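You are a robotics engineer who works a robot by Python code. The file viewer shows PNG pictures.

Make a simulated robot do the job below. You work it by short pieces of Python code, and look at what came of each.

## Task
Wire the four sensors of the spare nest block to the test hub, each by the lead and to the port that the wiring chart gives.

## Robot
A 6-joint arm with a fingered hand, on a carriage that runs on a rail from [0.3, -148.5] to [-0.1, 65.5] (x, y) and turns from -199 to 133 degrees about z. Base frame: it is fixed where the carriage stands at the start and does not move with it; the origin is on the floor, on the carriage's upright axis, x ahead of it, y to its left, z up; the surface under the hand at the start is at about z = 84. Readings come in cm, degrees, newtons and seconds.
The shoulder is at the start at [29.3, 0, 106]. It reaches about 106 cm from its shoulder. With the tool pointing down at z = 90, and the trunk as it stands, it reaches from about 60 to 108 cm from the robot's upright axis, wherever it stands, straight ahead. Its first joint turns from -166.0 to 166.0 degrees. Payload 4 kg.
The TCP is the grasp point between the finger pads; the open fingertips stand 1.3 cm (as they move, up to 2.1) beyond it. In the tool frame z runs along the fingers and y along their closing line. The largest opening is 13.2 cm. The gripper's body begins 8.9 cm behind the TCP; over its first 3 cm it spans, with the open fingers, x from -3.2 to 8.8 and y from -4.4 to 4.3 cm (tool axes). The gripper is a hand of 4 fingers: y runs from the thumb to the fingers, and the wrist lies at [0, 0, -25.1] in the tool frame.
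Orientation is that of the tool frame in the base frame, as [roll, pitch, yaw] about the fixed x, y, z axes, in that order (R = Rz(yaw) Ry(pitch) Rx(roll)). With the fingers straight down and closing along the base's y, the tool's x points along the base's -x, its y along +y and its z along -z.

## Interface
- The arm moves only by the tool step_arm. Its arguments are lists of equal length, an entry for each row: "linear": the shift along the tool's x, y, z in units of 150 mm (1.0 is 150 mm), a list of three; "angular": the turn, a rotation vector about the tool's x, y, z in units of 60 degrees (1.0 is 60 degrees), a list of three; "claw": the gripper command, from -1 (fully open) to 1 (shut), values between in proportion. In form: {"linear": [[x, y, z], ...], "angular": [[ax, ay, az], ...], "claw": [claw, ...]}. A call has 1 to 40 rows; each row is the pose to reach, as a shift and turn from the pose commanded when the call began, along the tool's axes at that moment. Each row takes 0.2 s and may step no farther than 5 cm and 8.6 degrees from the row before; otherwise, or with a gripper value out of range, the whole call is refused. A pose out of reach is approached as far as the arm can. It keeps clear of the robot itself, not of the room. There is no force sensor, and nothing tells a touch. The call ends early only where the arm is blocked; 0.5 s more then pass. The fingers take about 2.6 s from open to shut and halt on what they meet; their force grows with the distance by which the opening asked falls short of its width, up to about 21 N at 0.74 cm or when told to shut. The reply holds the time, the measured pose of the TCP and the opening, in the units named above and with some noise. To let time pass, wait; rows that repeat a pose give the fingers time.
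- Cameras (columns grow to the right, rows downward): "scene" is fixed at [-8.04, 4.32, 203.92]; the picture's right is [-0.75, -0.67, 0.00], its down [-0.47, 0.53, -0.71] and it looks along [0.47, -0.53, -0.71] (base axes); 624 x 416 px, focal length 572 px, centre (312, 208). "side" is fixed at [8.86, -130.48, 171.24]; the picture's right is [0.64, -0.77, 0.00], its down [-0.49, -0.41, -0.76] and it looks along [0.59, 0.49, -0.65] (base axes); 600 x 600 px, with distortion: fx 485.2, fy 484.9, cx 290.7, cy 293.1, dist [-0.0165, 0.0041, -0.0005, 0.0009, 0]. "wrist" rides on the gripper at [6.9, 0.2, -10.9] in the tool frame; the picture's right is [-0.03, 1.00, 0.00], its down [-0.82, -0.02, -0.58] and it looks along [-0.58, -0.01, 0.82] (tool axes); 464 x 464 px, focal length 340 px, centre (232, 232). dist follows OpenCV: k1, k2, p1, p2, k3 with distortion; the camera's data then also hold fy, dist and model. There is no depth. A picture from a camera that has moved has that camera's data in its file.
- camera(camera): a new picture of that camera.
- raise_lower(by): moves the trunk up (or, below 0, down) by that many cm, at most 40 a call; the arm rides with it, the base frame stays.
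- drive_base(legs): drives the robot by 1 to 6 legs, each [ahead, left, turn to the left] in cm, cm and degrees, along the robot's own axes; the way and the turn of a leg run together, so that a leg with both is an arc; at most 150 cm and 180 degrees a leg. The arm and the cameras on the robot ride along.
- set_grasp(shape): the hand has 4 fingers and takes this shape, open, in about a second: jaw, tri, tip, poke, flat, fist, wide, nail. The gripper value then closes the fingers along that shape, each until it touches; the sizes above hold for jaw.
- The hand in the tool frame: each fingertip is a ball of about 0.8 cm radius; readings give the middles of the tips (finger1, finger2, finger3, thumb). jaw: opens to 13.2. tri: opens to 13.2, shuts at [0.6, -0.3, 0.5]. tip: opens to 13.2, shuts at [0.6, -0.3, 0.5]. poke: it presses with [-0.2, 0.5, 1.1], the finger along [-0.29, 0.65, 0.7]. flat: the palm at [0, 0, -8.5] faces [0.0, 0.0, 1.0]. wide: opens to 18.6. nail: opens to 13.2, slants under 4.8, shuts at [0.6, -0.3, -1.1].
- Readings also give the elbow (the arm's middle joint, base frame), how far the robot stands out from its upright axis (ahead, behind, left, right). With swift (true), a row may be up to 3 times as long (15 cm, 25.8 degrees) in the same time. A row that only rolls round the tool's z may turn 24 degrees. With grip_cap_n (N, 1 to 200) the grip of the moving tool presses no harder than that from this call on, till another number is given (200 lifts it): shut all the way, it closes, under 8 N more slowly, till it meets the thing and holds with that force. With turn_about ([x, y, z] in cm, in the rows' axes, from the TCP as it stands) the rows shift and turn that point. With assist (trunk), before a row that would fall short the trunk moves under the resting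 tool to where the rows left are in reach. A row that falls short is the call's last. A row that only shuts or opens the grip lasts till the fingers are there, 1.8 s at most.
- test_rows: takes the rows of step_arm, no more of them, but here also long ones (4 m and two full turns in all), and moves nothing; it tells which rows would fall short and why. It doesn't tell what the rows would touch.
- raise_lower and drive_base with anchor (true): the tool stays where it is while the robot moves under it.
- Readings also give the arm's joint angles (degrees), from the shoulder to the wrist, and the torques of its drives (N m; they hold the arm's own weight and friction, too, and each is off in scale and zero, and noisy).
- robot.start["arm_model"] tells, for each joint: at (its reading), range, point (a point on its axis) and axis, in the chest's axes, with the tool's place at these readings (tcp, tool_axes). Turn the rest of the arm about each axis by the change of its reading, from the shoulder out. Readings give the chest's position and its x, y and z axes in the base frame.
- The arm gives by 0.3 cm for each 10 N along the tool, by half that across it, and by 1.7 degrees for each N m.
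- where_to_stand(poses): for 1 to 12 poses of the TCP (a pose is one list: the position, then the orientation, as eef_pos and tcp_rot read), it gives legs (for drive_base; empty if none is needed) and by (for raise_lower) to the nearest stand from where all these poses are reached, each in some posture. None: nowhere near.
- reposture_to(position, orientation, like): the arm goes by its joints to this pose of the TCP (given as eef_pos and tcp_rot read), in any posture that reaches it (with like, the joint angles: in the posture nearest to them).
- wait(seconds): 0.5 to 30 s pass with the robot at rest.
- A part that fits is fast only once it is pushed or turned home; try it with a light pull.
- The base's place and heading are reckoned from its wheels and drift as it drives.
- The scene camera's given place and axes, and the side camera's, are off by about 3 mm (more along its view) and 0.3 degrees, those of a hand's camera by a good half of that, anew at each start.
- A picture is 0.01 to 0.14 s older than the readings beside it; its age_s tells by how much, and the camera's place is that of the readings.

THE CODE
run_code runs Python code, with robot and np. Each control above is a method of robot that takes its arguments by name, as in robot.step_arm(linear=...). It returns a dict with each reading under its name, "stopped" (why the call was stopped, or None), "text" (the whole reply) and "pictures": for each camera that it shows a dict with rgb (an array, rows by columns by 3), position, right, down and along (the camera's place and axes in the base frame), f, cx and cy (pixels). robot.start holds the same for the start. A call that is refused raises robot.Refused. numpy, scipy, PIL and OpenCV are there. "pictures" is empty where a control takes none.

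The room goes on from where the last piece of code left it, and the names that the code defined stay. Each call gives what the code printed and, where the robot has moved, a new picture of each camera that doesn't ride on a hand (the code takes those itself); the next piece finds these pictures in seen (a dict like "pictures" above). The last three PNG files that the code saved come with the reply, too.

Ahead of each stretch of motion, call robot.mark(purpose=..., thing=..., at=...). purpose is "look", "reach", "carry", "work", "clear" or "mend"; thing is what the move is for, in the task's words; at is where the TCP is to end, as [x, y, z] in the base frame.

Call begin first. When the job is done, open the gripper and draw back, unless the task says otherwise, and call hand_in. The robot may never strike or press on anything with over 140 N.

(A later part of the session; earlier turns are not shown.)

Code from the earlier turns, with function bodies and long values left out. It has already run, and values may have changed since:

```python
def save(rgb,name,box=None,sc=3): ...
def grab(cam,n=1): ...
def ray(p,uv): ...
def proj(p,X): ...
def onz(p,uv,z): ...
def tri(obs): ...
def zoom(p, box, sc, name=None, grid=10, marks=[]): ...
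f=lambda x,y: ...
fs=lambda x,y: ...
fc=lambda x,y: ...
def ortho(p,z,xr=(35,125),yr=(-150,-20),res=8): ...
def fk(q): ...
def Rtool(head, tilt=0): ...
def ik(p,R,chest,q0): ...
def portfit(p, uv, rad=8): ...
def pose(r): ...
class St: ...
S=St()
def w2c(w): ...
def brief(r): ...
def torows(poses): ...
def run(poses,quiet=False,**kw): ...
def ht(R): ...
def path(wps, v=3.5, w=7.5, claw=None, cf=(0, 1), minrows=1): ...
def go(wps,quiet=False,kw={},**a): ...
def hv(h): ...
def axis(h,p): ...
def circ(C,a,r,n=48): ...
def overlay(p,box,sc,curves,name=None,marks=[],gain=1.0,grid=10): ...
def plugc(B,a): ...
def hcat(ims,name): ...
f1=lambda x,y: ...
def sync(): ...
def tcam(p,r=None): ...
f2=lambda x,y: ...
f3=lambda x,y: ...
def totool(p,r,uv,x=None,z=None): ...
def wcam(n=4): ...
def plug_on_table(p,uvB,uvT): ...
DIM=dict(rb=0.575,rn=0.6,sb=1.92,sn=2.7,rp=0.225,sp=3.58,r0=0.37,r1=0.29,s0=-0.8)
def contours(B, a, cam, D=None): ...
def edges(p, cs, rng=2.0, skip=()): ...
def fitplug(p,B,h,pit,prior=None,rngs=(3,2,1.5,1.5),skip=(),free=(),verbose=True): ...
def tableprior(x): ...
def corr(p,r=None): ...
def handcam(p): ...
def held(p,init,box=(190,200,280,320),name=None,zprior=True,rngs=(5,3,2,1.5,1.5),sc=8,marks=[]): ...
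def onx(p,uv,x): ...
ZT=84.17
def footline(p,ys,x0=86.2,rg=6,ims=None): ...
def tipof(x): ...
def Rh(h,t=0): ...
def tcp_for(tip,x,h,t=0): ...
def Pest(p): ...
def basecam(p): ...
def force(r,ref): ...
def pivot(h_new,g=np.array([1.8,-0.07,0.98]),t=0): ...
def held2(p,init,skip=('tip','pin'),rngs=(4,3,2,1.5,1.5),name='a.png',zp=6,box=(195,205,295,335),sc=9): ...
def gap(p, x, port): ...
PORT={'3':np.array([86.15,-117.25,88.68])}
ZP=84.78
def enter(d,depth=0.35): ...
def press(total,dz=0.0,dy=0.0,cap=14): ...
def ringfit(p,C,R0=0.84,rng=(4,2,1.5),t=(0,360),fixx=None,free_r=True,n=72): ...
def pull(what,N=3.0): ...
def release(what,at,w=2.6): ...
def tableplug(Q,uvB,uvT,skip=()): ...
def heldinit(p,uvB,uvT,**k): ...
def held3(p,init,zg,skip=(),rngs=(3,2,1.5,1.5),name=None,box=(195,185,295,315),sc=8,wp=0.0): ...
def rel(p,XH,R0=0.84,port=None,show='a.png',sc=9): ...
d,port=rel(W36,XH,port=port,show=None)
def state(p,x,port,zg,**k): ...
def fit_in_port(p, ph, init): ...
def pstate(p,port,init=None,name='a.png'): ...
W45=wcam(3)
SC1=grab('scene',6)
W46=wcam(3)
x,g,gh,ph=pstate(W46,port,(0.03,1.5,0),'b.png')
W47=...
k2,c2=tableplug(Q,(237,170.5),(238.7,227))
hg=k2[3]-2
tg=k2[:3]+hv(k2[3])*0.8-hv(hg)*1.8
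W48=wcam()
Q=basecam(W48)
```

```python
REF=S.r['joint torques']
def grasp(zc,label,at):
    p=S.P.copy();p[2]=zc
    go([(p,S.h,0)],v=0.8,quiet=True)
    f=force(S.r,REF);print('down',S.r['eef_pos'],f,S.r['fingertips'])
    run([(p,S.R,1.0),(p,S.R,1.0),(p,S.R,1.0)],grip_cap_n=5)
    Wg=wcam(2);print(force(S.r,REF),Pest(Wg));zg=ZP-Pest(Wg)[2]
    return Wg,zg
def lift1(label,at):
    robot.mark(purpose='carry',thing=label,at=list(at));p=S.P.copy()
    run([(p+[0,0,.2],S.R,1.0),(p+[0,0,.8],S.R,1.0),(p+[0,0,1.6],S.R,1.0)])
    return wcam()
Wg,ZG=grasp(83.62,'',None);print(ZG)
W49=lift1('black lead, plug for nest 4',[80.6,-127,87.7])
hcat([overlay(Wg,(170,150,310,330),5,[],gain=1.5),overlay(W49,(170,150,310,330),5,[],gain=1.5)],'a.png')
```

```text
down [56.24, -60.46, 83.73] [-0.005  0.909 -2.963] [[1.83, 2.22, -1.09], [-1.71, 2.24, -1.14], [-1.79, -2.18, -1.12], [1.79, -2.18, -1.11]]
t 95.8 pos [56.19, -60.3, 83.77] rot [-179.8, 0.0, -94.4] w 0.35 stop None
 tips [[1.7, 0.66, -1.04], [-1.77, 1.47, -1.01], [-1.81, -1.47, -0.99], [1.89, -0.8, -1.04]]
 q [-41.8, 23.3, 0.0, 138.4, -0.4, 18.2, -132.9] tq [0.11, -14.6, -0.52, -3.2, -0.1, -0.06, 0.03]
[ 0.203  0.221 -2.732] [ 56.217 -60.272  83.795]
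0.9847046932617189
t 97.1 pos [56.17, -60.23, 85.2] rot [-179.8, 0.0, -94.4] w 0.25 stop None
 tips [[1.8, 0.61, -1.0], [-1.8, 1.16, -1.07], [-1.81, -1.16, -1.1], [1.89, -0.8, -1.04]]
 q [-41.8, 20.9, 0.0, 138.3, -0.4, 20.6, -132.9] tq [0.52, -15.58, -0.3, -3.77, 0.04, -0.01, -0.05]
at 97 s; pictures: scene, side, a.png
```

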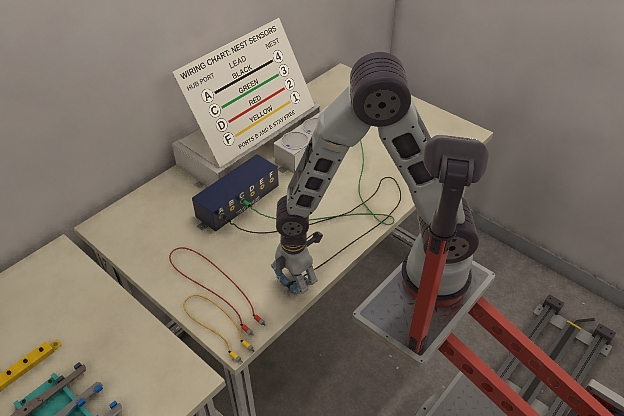

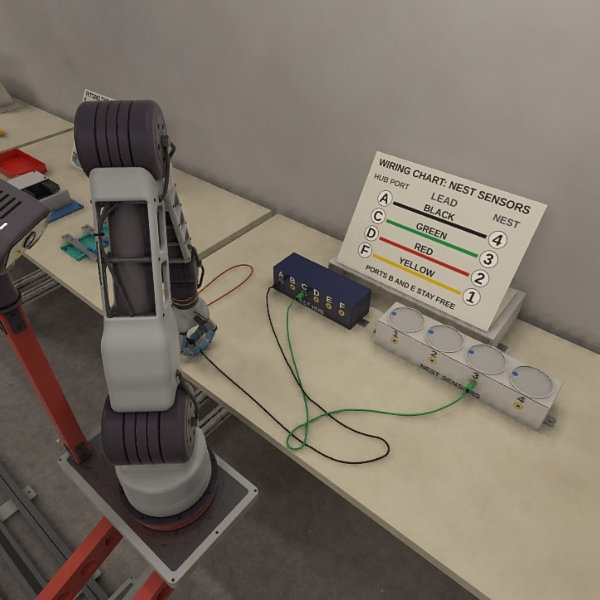

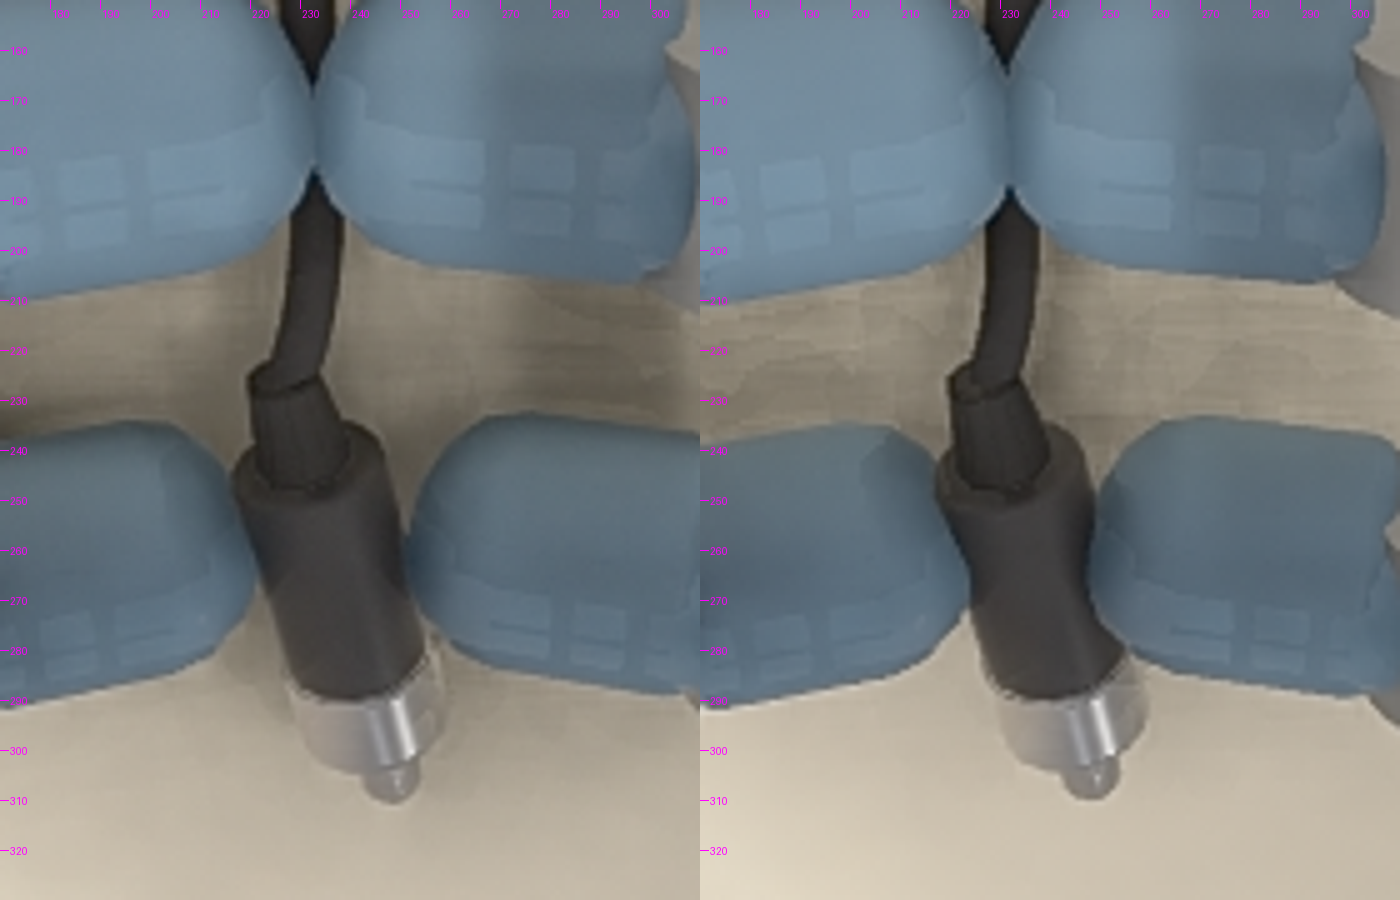

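```python
def init_from(p,uvB,uvT,z):
    H=handcam(p);Bi=onz(H,uvB,z);Ti=onz(H,uvT,z);return [*Bi,np.degrees(np.arctan2(*(Ti-Bi)[1::-1])),0]
BOX=(195,215,295,345)
ZG=0.96
XH,im=held3(W49,init_from(W49,(232.5,244),(248.5,305.5),ZG),ZG,name='b.png',box=BOX)
XW=86.15;port=np.array([XW,-127.02,88.68])
S.P=Pest(W49)
he=-min(XH[3],14)*0.75
tg=tcp_for(port-[0.9,0,0],XH,he)
robot.mark(purpose='carry',thing='black lead, plug for nest 4',at=list(tg))
wp=[(np.array([63,-66,95.]),70,0),(np.array([73,-92,98.]),30,0),(np.array([75,-120,96.]),0,0),(tg+[-2.5,0,1.0],he,0),(tg,he,0)]
print(robot.test_rows(**torows(path(wp,v=3.2)[0]))['text'])
go(wp,v=3.2)
W50=wcam()
REF=S.r['joint torques']
d,port=rel(W50,XH,port=port)
```

```text
fit n 96 rms 0.56 [ 0.931 -0.212  0.966 10.713 -0.514]
 tip [4.419 0.448 0.935] grip [ 1.8   -0.048  0.958] tip px [248.451 305.611]
every row is in reach
fingertips at the last pose, as now bent (base frame): [[79.0, -126.2, 88.7], [82.6, -126.1, 88.8], [82.3, -128.4, 88.8], [78.8, -127.5, 88.7]]
t 103.3 pos [80.76, -127.02, 87.85] rot [-180.0, 0.0, 171.8] w 0.24 stop None
 tips [[1.75, 0.57, -1.16], [-1.8, 1.16, -1.07], [-1.81, -1.16, -1.1], [1.89, -0.8, -1.04]]
 q [40.2, 47.1, 0.0, 79.0, -0.1, 53.9, -121.3] tq [0.3, -27.81, -0.38, -7.5, -0.12, -0.11, 0.03]
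port [  86.15  -126.996   88.604    0.824] 72 0.22 tip [  85.218 -127.191   88.738] port-tip [ 0.932  0.195 -0.134] Pest [  80.779 -127.003   87.805] cmd [  80.811 -126.846   87.745]
at 103 s; pictures: scene, side, b.png, a.png
```

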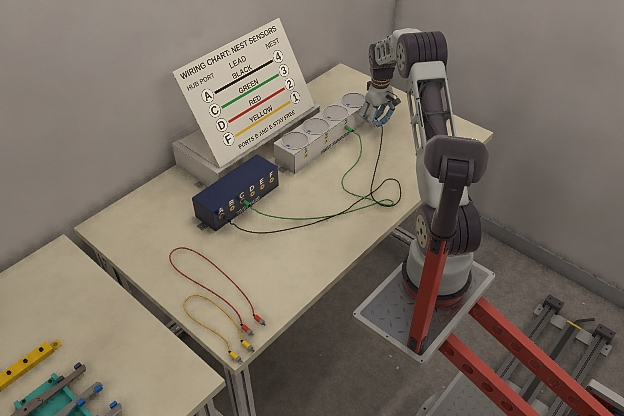

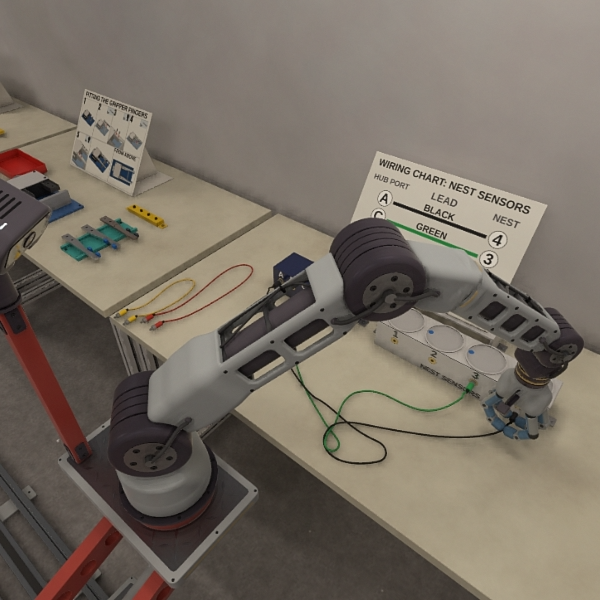

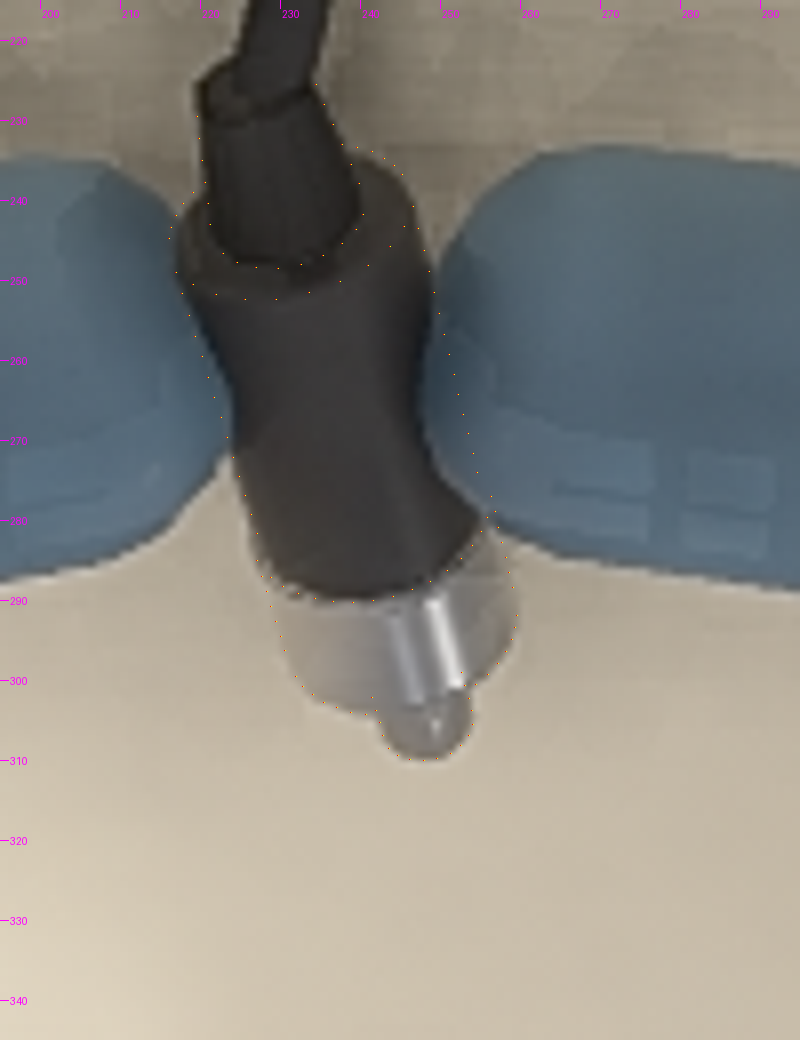

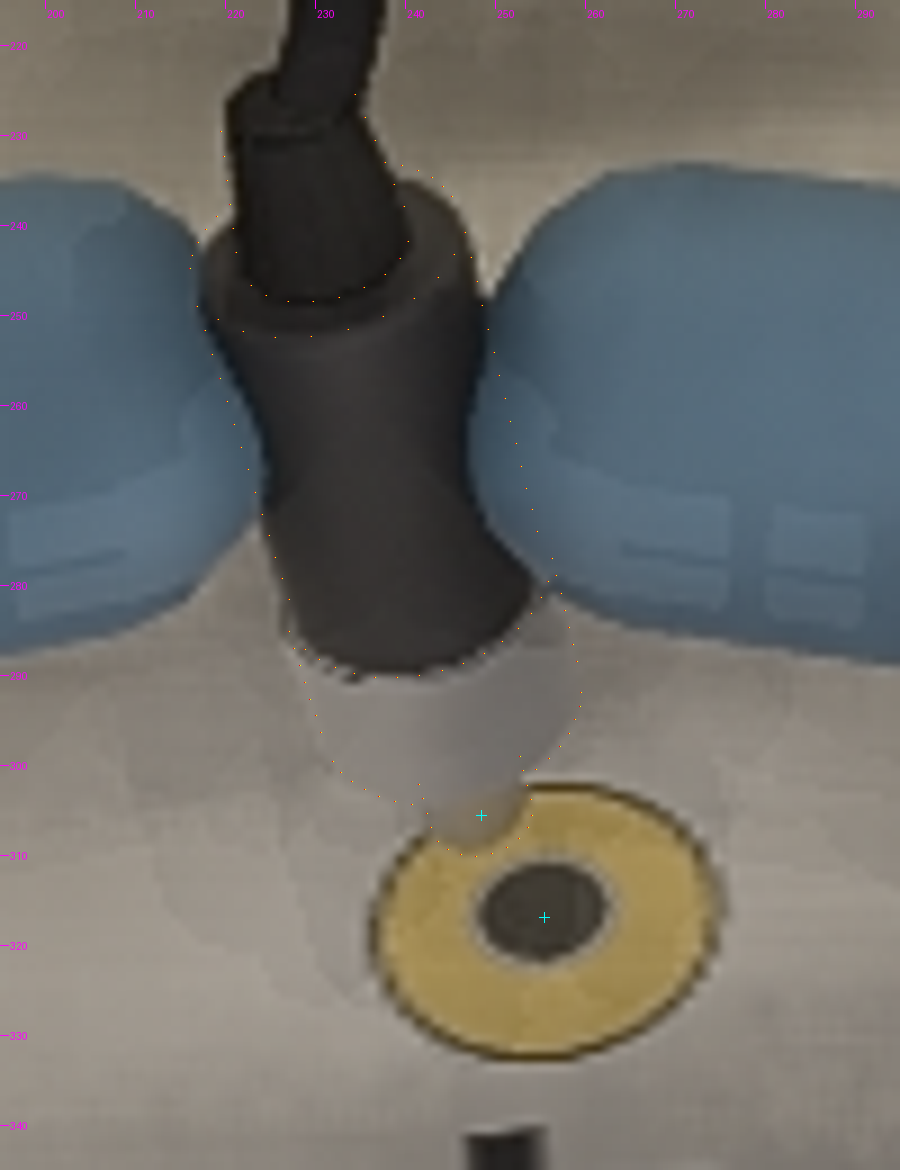

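```python
robot.mark(purpose='work',thing='black plug into nest 4',at=list(S.P+[1.8,0.2,-0.1]))
d[2]+=0.04
enter(d,0.35)
W51=wcam(3)
def fit_in_port(p,ph,init):
    H=handcam(p)
    def pr(x):
        a=axis(x[3],x[4]);v=ph-x[:3];v=v-(v@a)*a;return list(v*60)
    best=None
    for dg,dp in((0,0),(.15,0),(-.15,0),(0,3),(0,-3)):
        a0=axis(init[3],init[4]);L=np.linalg.norm(ph-np.array(init[:3]))+dg;a1=axis(init[3],init[4]+dp)
        x,cs,E=fitplug(H,ph-a1*L,init[3],init[4]+dp,pr,rngs=(3,2,1.5,1.5),skip=('tip','pin'),verbose=False)
        Es=edges(H,contours(x[:3],axis(x[3],x[4]),H),1.0,('tip','pin'));sc_=sum(e[4] for e in Es)
        if best is None or sc_>best[0]: best=(sc_,x,cs)
    _,x,cs=best
    a=axis(x[3],x[4]);g=(ph-x[:3])@a-DIM['sn'];gh=x[:3]+a*(1.8-x[0])/a[0];print(' fit',x,'gap',round(g,2),'grip',gh)
    return x,g,gh,overlay(H,(BOX[0],BOX[1]-15,BOX[2]-10,BOX[3]-15),7,cs,None,gain=1.6)
x,g,gh,ph=pstate(W51,port,(0.6,XH[3],0))
```

```text
t 104.8 pos [81.8, -126.92, 87.75] rot [-179.9, 0.1, 171.7] w 0.24 stop None
 tips [[1.75, 0.57, -1.16], [-1.8, 1.16, -1.07], [-1.81, -1.16, -1.1], [1.89, -0.8, -1.04]]
 q [39.4, 48.3, 0.0, 77.0, -0.1, 54.7, -120.5] tq [-2.06, -28.14, -0.46, -9.27, 0.61, -0.9, -0.01]
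port in hand [4.329 0.415 0.917] 40 0.11
 fit [ 0.987 -0.232  0.848 10.878  1.069] gap 0.64 grip [ 1.8   -0.075  0.864]
 axis [0.999 0.046 0.018] F [4.903 0.709 0.208] Pest [  81.806 -126.865   87.716] cmd [  82.094 -126.651   87.652]
at 105 s; pictures: scene, side, a.png
```

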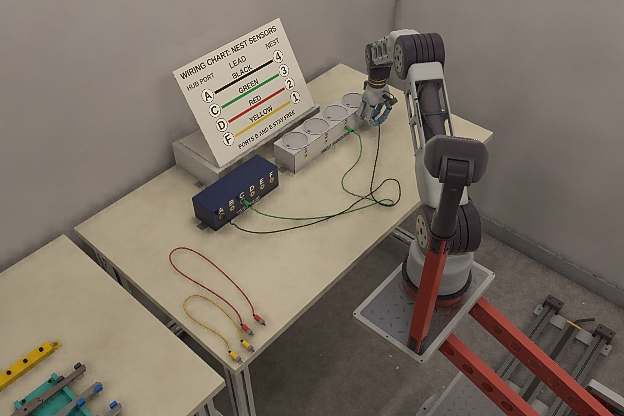

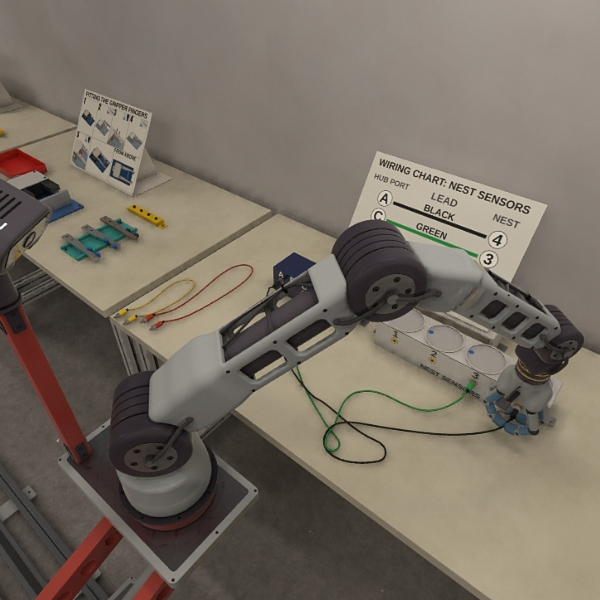

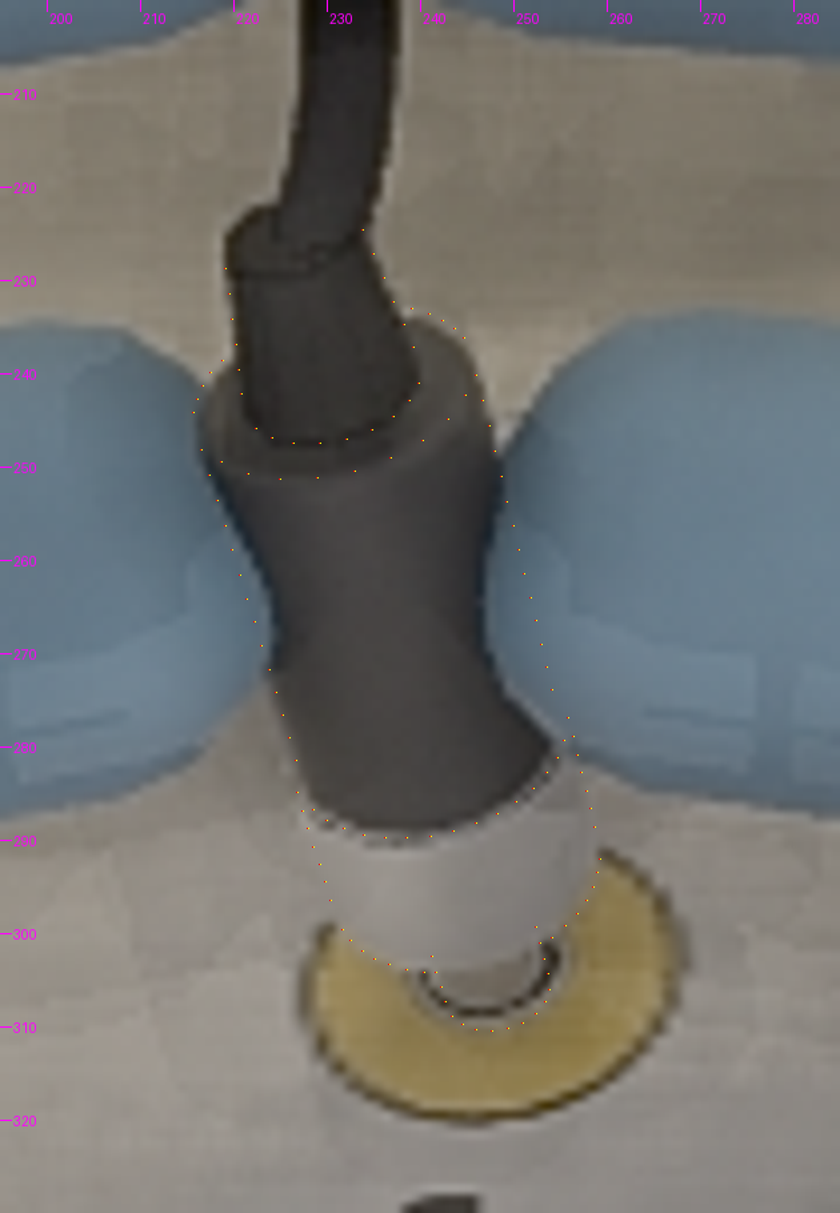

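```python
def corr_from(p,x,gh,ph):
    M=basecam(p)['M'];v=M@(ph-gh);return np.array([0,v[1],v[2]])
def square(p,x,gh,ph,hn=-1.5,push=0.28,dz=0.05):
    cor=corr_from(p,x,gh,ph);cor[2]=np.clip(cor[2]+dz,-.12,.15);print('cor',cor)
    go([(S.P+[0.1,0,cor[2]/2],S.h,0),(pivot(hn,gh)+cor+[push,0,0],hn,0)],v=0.25,w=3)
square(W51,x,gh,ph)
W52=wcam(3)
x,g,gh,ph=pstate(W52,port,(0.5,2,1));print(corr_from(W52,x,gh,ph))
```

```text
cor [0.    0.122 0.102]
t 105.9 pos [82.11, -126.93, 87.79] rot [179.8, -0.1, 178.2] w 0.2 stop None
 tips [[1.75, 0.57, -1.16], [-1.8, 1.1, -1.06], [-1.81, -1.16, -1.1], [1.89, -0.8, -1.04]]
 q [39.4, 48.6, 0.0, 76.3, 0.0, 55.2, -127.1] tq [-3.56, -28.36, -0.24, -9.48, 0.99, -1.16, 0.0]
port in hand [4.058 0.003 0.992] 40 0.14
 fit [ 0.833 -0.148  0.925  2.551  0.953] gap 0.47 grip [ 1.8   -0.104  0.941]
 axis [1.    0.013 0.014] F [ 7.002  1.603 -0.04 ] Pest [  82.092 -126.933   87.739] cmd [  82.348 -126.732   87.754]
[0.    0.037 0.045]
at 106 s; pictures: scene, side, a.png
```

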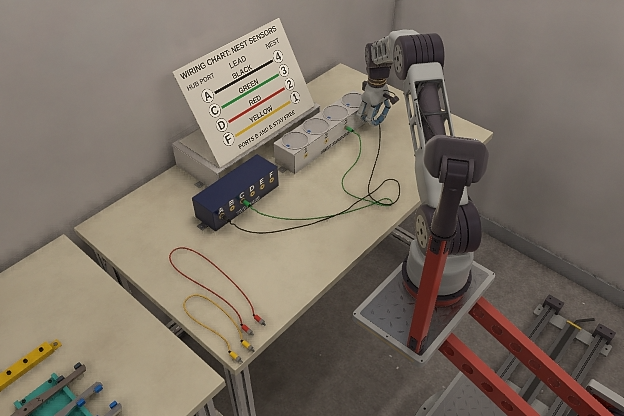

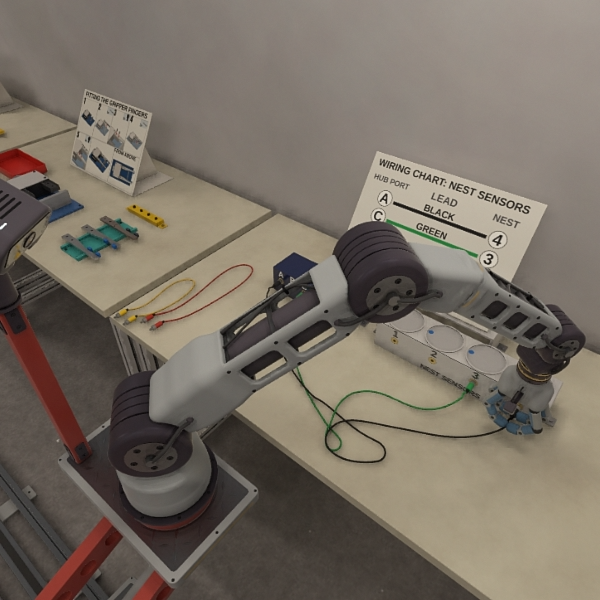

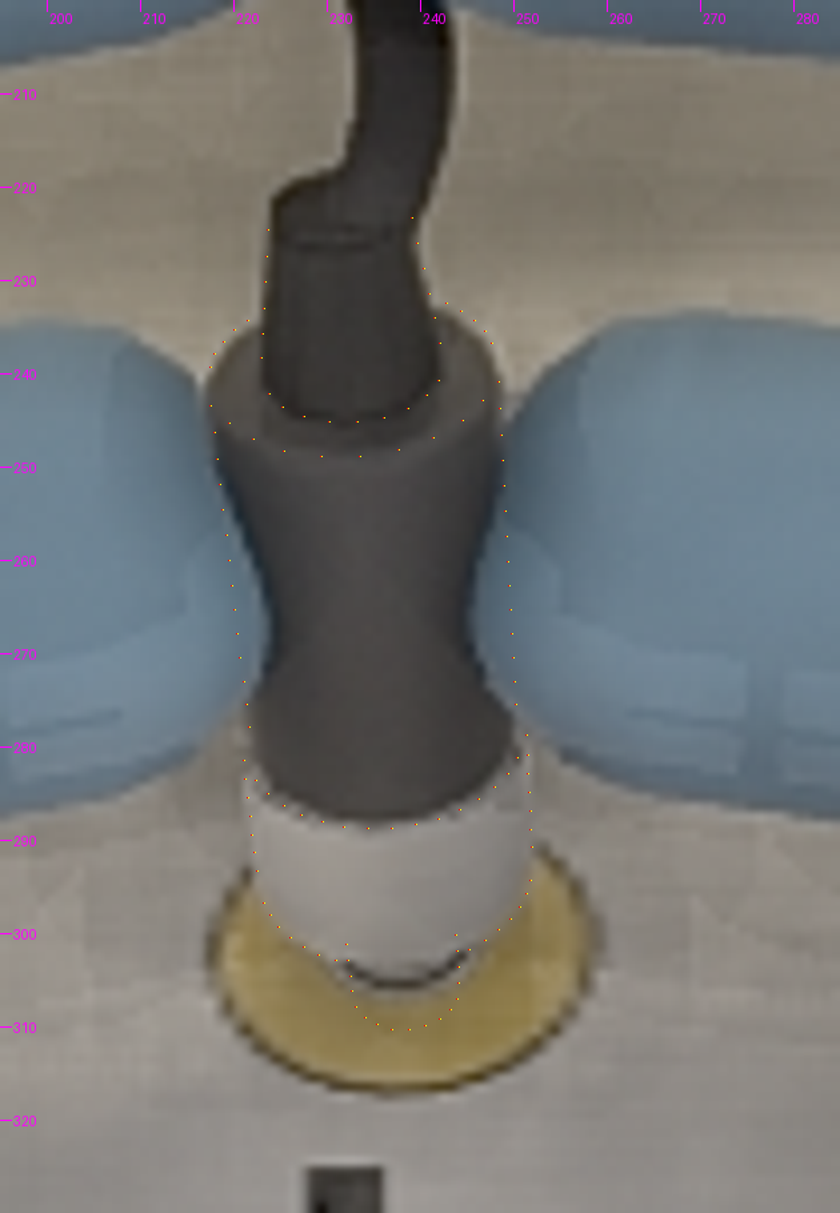

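```python
def press(total,dz=0.0,dy=0.0,cap=14):
    p=S.P.copy();n=int(np.ceil(total/0.2))
    rows=[(p+[0,dy/2,dz/2],S.R,1.0),(p+[0,dy,dz],S.R,1.0)]+[(p+[total*(i+1)/n,dy,dz],S.R,1.0) for i in range(n)]
    return run(rows,grip_cap_n=cap)
press(0.95,dz=0.05,dy=0.02)
W53=wcam(3)
x,g,gh,ph=pstate(W53,port,(0.05,2,0),'b.png')
if g<0.08:
    pull('the black plug in nest 4',N=3.5)
    W54=wcam(3)
    x,g,gh,ph=pstate(W54,port,(0.05,2,0))
```

```text
t 107.6 pos [82.71, -126.89, 87.71] rot [179.7, -0.2, 178.2] w 0.11 stop None
 tips [[1.82, 0.68, -1.04], [-1.79, 0.96, -1.17], [-1.81, -1.16, -1.1], [1.89, -0.8, -1.04]]
 q [39.1, 49.3, 0.0, 74.8, 0.0, 56.3, -126.7] tq [-6.02, -30.21, -0.32, -12.2, 1.77, -2.54, 0.02]
port in hand [ 3.442 -0.032  0.923] 40 0.15
 fit [ 0.694 -0.114  1.088  1.671 -3.546] gap -0.01 grip [ 1.8   -0.081  1.019]
 axis [ 0.998 -0.002 -0.066] F [13.69   0.931  1.153] Pest [  82.708 -126.903   87.753] cmd [  83.298 -126.712   87.804]
t 108.3 pos [82.56, -126.8, 87.59] rot [179.8, 0.0, 178.2] w 0.11 stop None
 tips [[1.82, 0.68, -1.04], [-1.79, 0.96, -1.17], [-1.81, -1.16, -1.1], [1.89, -0.8, -1.04]]
 q [39.1, 48.9, 0.0, 75.5, 0.0, 55.6, -126.8] tq [-1.51, -28.7, -0.36, -7.86, 0.22, 0.37, -0.06]
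port in hand [ 3.627 -0.106  0.878] 40 0.13
 fit [ 0.859 -0.108  0.964  0.094 -1.888] gap 0.01 grip [ 1.8   -0.106  0.933]
 axis [ 0.999 -0.029 -0.035] F [-0.267  2.913  2.461] Pest [  82.527 -126.819   87.745] cmd [  82.665 -126.712   87.804]
at 108 s; pictures: scene, side, b.png, a.png
```

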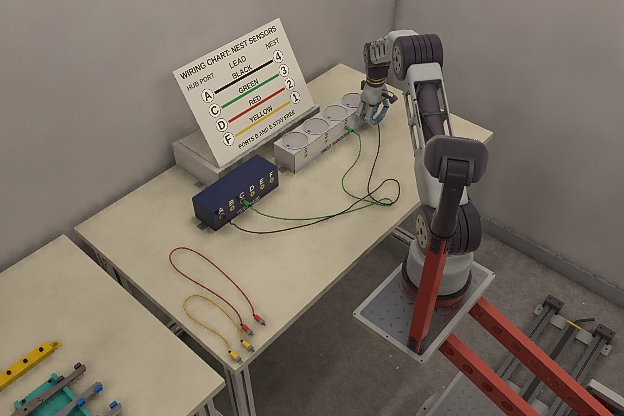

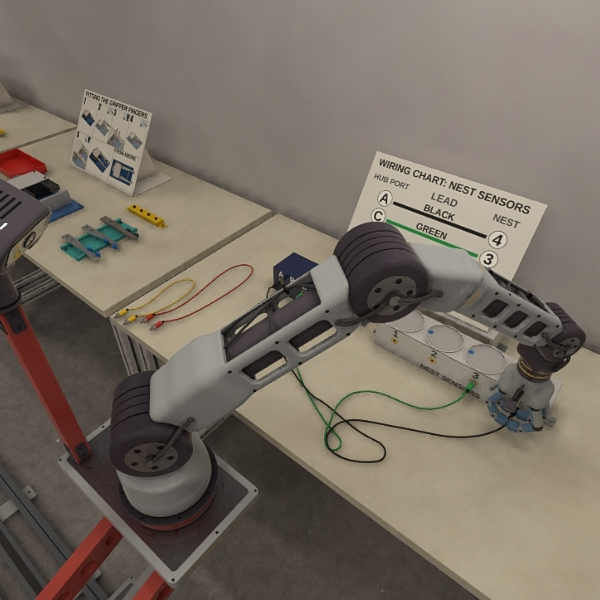

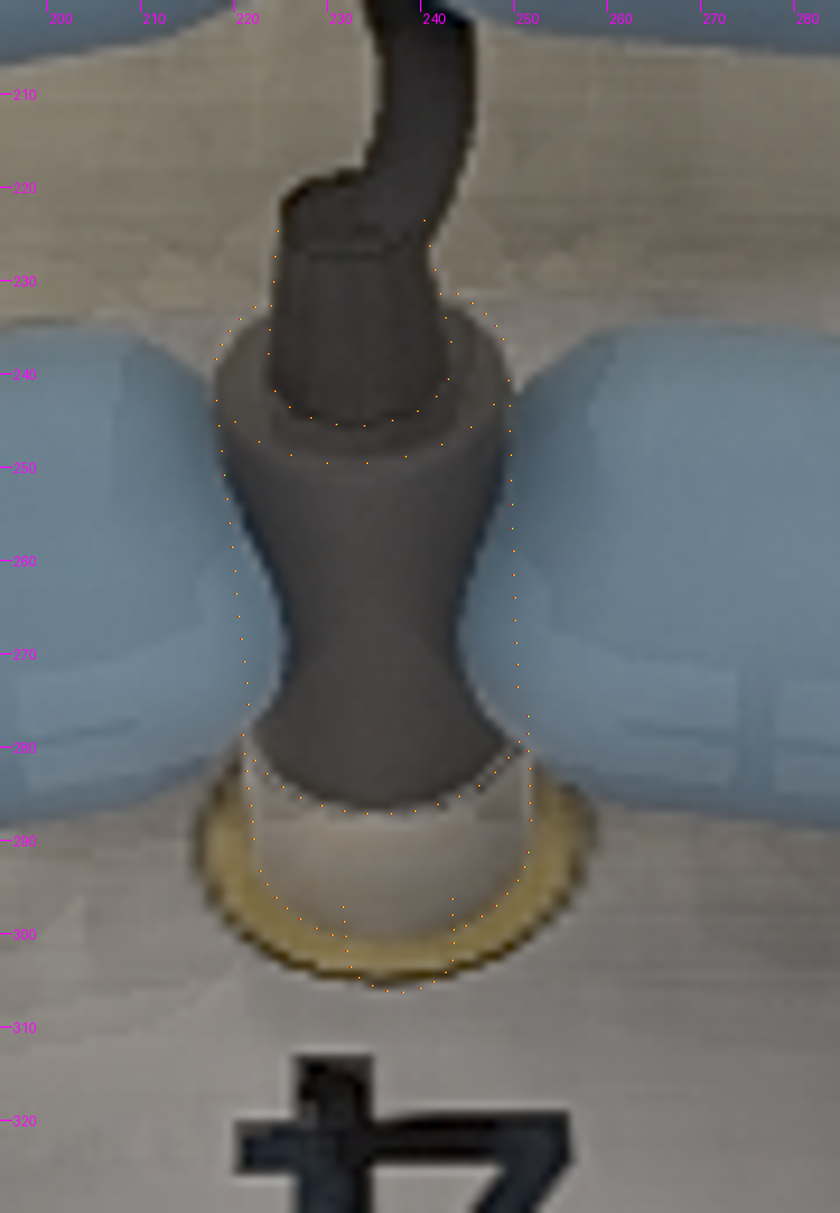

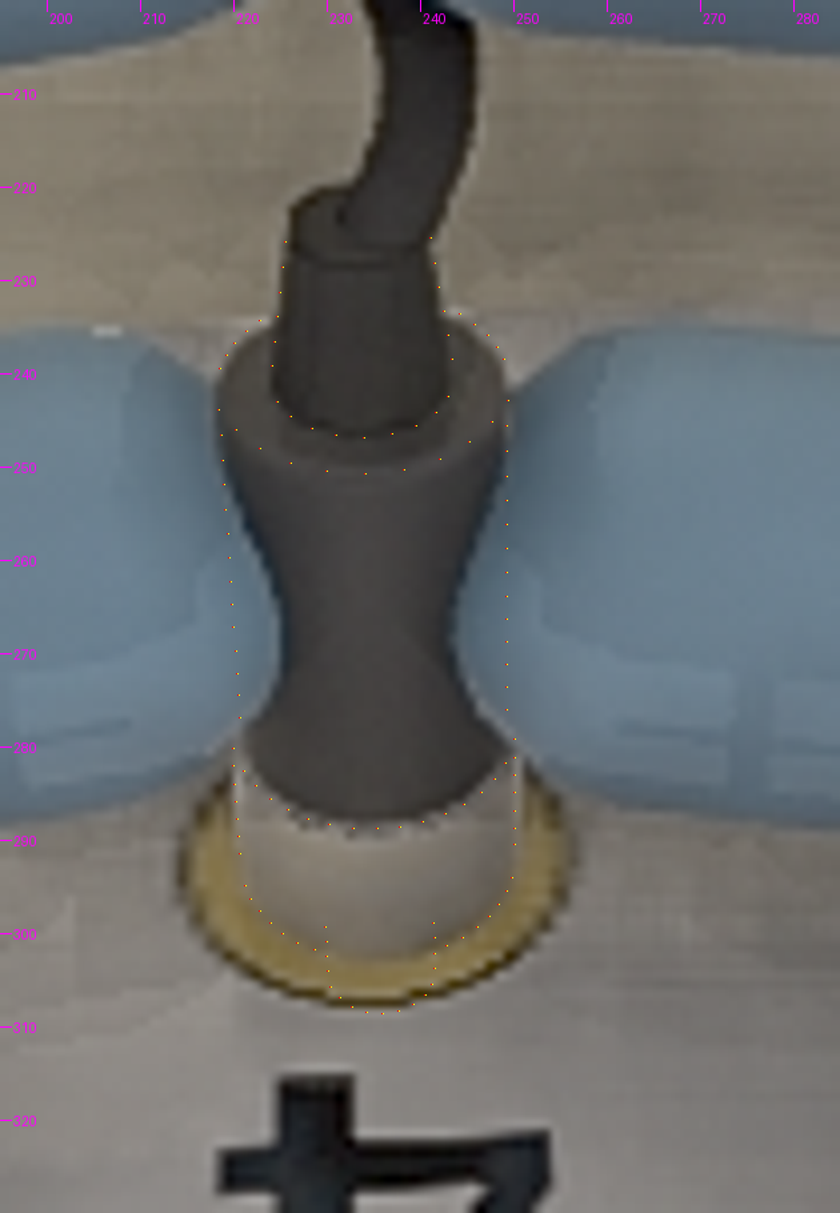

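```python
run([(S.P+[-0.14,-0.07,-0.05],S.R,1.0)])
W55=wcam(3)
x,g,gh,ph=pstate(W55,port,(0.03,1,0),'b.png')
if g<0.07:
    PORT['4']=port.copy()
    release('black plug in nest 4',S.P+[-1,0,4],w=2.6)
    robot.mark(purpose='reach',thing='red lead, first plug',at=[57.9,-47.0,85.5])
    wp=[(S.P+[-0.4,0,2.5],-2,0),(np.array([78,-120,97.]),-25,0),(np.array([69,-78,100.]),-120,0),(np.array([58.3,-47.0,91.5]),-186,0)]
    print(robot.test_rows(**torows(path(wp,v=4,w=8)[0]))['text'])
    go(wp,v=4,w=8)
    r=robot.set_grasp(shape='jaw');S.claw=-1;S.r=r;brief(r)
    W56=wcam()
    zoom(W56,(0,0,464,464),2,'a.png',grid=50)
    zoom(W56,(110,90,290,270),5,'c.png')
```

```text
t 108.7 pos [82.52, -126.81, 87.61] rot [179.8, -0.1, 178.2] w 0.11 stop None
 tips [[1.82, 0.68, -1.04], [-1.79, 0.96, -1.17], [-1.81, -1.16, -1.1], [1.89, -0.8, -1.04]]
 q [39.1, 48.9, 0.0, 75.5, 0.0, 55.7, -126.8] tq [0.71, -28.58, -0.29, -6.98, -0.25, 1.09, -0.03]
port in hand [ 3.666 -0.112  0.838] 40 0.12
 fit [ 0.905 -0.112  0.907  0.07  -1.552] gap 0.0 grip [ 1.8   -0.111  0.883]
 axis [ 0.999 -0.029 -0.03 ] F [-4.32   2.654  3.28 ] Pest [  82.487 -126.828   87.764] cmd [  82.525 -126.782   87.754]
would fall short: row 25, 26 (row 25: joint 6 at its end (1 is at the shoulder); short by 0.3 cm and 43.0 degrees; another posture of the arm reaches the last pose; with assist the robot looks for a place from which the rows are in reach)
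fingertips at the last pose, as now bent (base frame): [[60.1, -49.2, 92.6], [56.5, -48.8, 92.6], [57.0, -44.6, 92.6], [60.5, -45.0, 92.6]]
t 115.6 pos [58.61, -46.82, 91.56] rot [180.0, -0.2, -6.6] w 2.64 stop None
 tips [[1.83, 2.07, -1.12], [-1.8, 2.06, -1.09], [-1.77, -2.17, -1.04], [1.8, -2.16, -1.15]]
 q [-51.9, 23.7, 0.0, 116.9, -0.3, 39.4, 149.1] tq [0.17, -18.23, -0.31, -6.13, 0.01, -0.05, 0.01]
t 116.5 pos [58.61, -46.84, 91.56] rot [-179.9, -0.1, -6.5] w 12.74 stop None
 tips [[1.74, 7.34, 0.59], [-1.78, 7.31, 0.56], [-1.83, -7.3, 0.56], [1.72, -7.27, 0.56]]
 q [-51.8, 23.7, 0.0, 116.9, -0.2, 39.3, 149.0] tq [0.39, -18.61, -0.16, -6.08, 0.01, -0.01, -0.01]
at 116 s; pictures: scene, side, b.png, a.png, c.png
```

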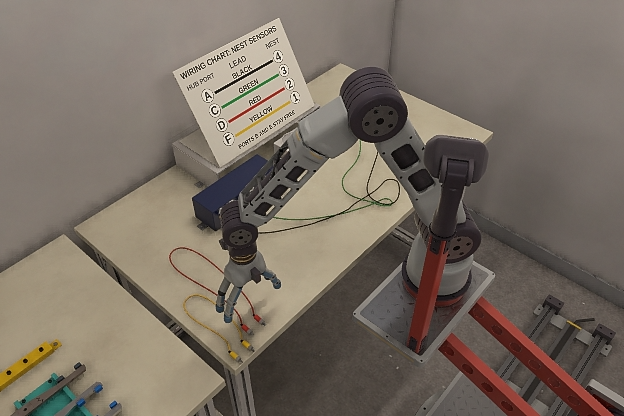

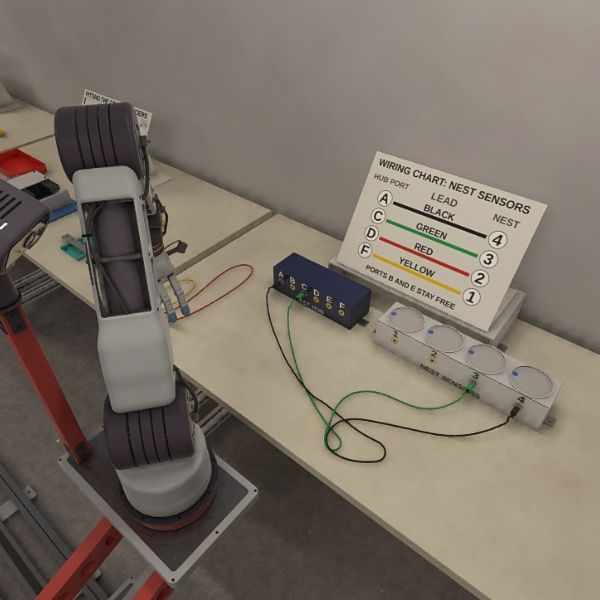

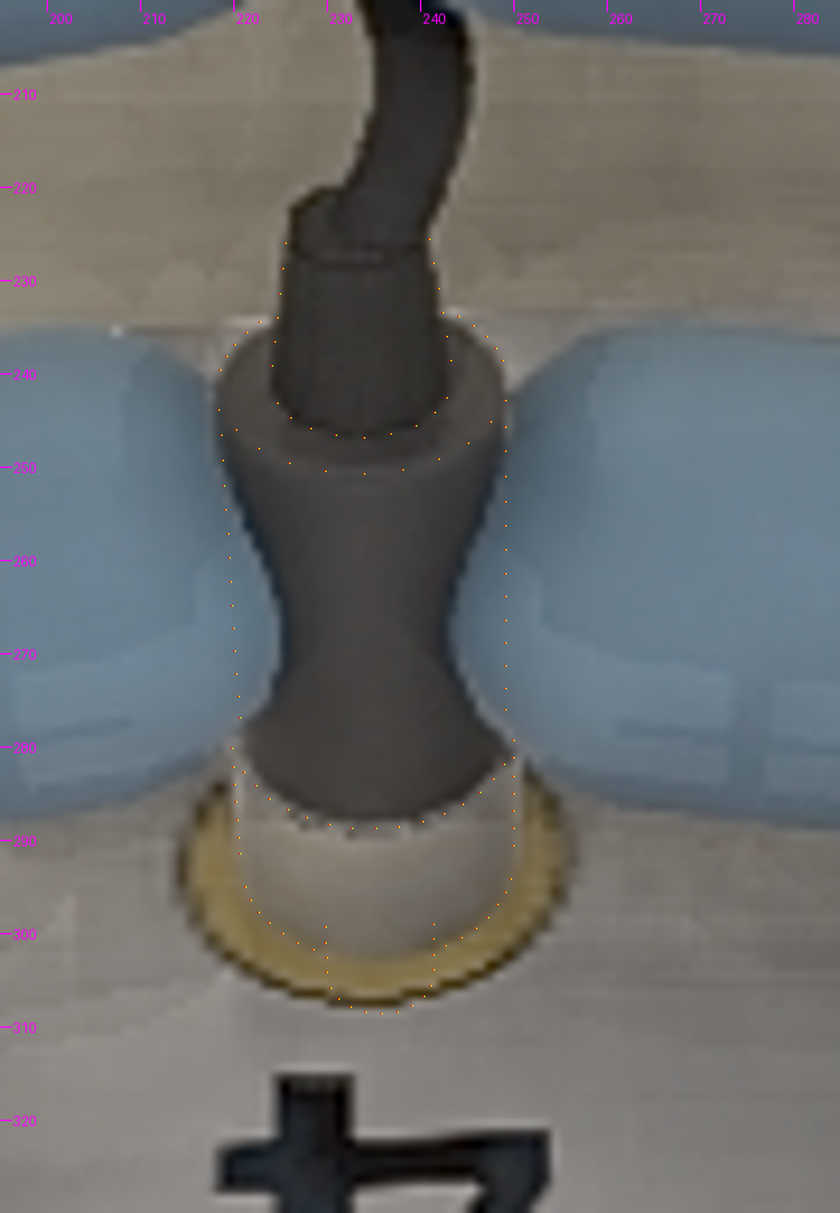

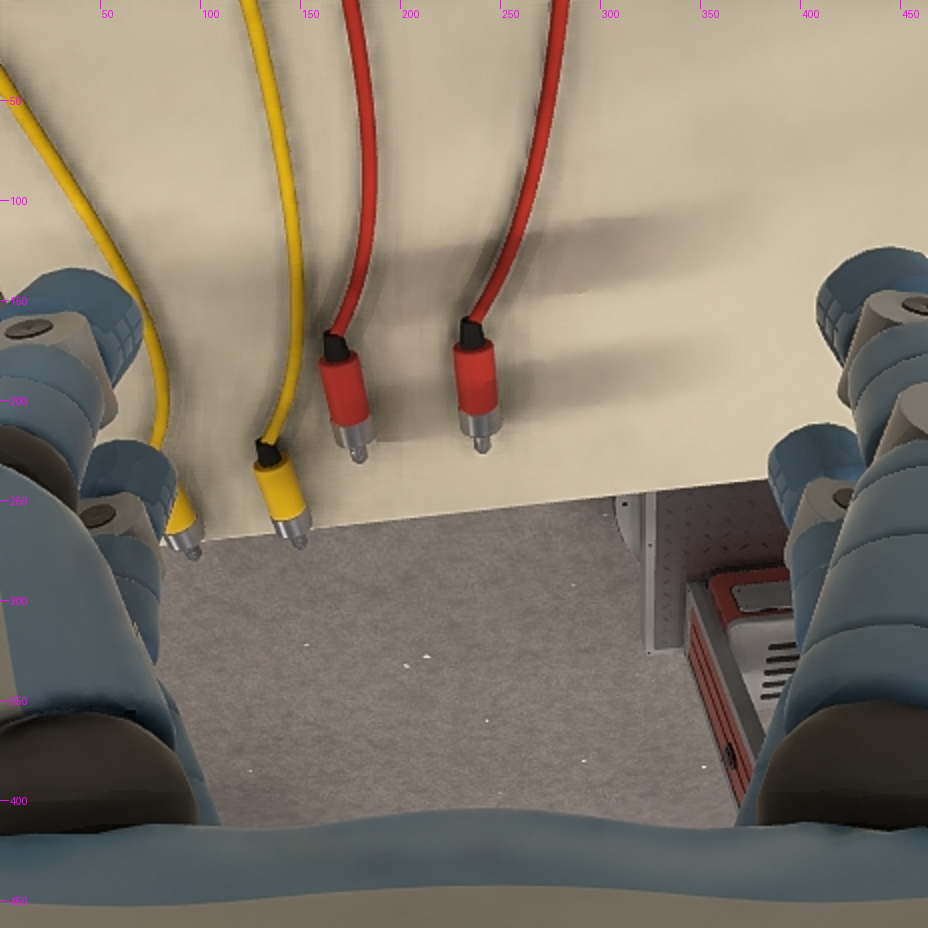

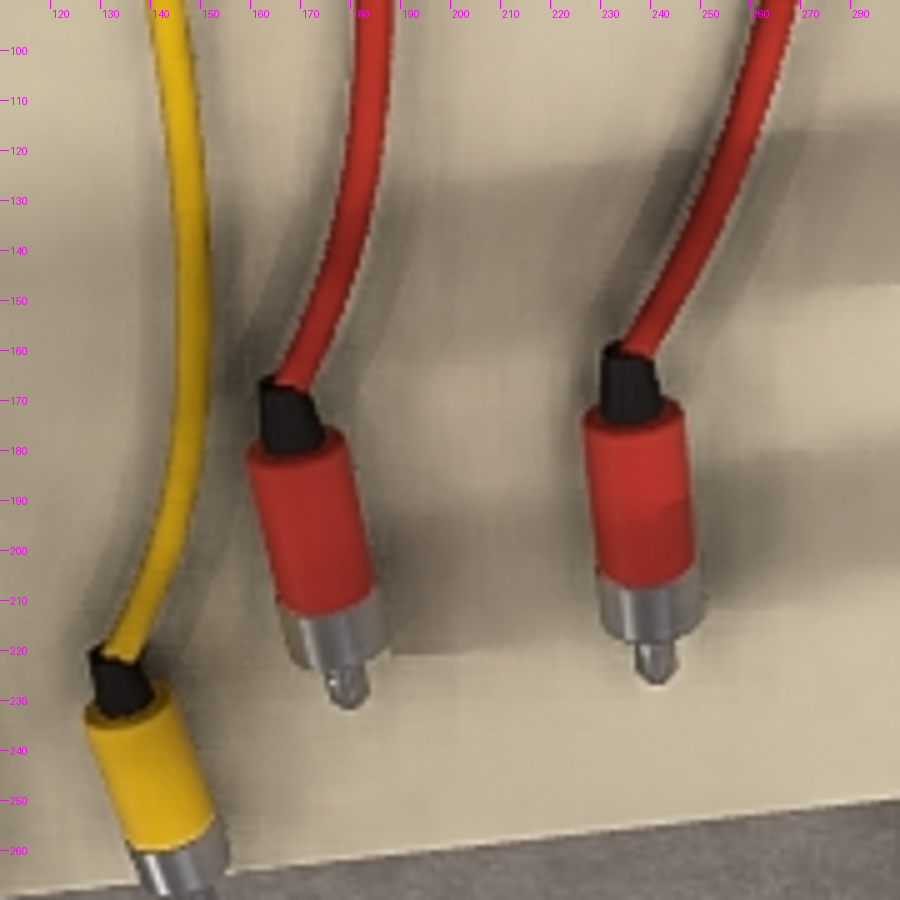

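```python
Q=basecam(W56)
r2,c1=tableplug(Q,(236.7,173.5),(241.3,224));r1,c2=tableplug(Q,(169,179),(179.8,229))
for uv in((253,130),(259,115),(264,95)): 
    c=onz(Q,uv,ZT+.25)-r2[:3];print('cable',c@hv(r2[3]),c@hv(r2[3]+90))
print('edge',onz(Q,(200,261.5),ZT),onz(Q,(280,251),ZT))
S.P=Pest(W56)
hg=r2[3]-360-6
tg=r2[:3]+hv(r2[3])*0.8-hv(hg)*1.8
robot.mark(purpose='reach',thing='red lead, first plug',at=[tg[0],tg[1],85.5])
go([(np.array([tg[0],tg[1],87.3]),hg,0)],claw=w2c(2.3),minrows=13,cf=(0,.85))
W57=wcam();Q=basecam(W57)
overlay(Q,(110,110,360,340),4,[c for _,c in contours(r2[:3],hv(r2[3]),Q)],'a.png');print(Pest(W57),S.P)
```

```text
B [ 56.906 -46.738  84.78 ] len 3.51 head 177.3
fit n 124 rms 0.51 [ 56.94  -46.73   84.781 177.526   0.113]
B [ 57.102 -42.797  84.78 ] len 3.55 head 177.2
fit n 123 rms 0.38 [ 57.103 -42.796  84.781 177.47    0.641]
cable -2.279663490874718 1.104905682993917
cable -3.0506196240721684 1.4690368284568707
cable -4.035087976570862 1.774150104336765
edge [ 50.215 -43.238  84.17 ] [ 50.385 -48.919  84.17 ]
t 119.6 pos [57.75, -47.3, 87.17] rot [179.9, 0.0, -8.4] w 2.36 stop None
 tips [[1.77, 1.82, 0.56], [-1.87, 1.85, 0.44], [-1.81, -1.89, 0.52], [1.97, -1.9, 0.48]]
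 q [-52.5, 27.5, 0.0, 119.6, -0.3, 33.1, 151.7] tq [0.73, -19.55, -0.09, -5.42, 0.02, -0.13, -0.06]
[ 57.751 -47.244  87.285] [ 57.921 -46.96   87.3  ]
at 120 s; pictures: scene, side, a.png
```

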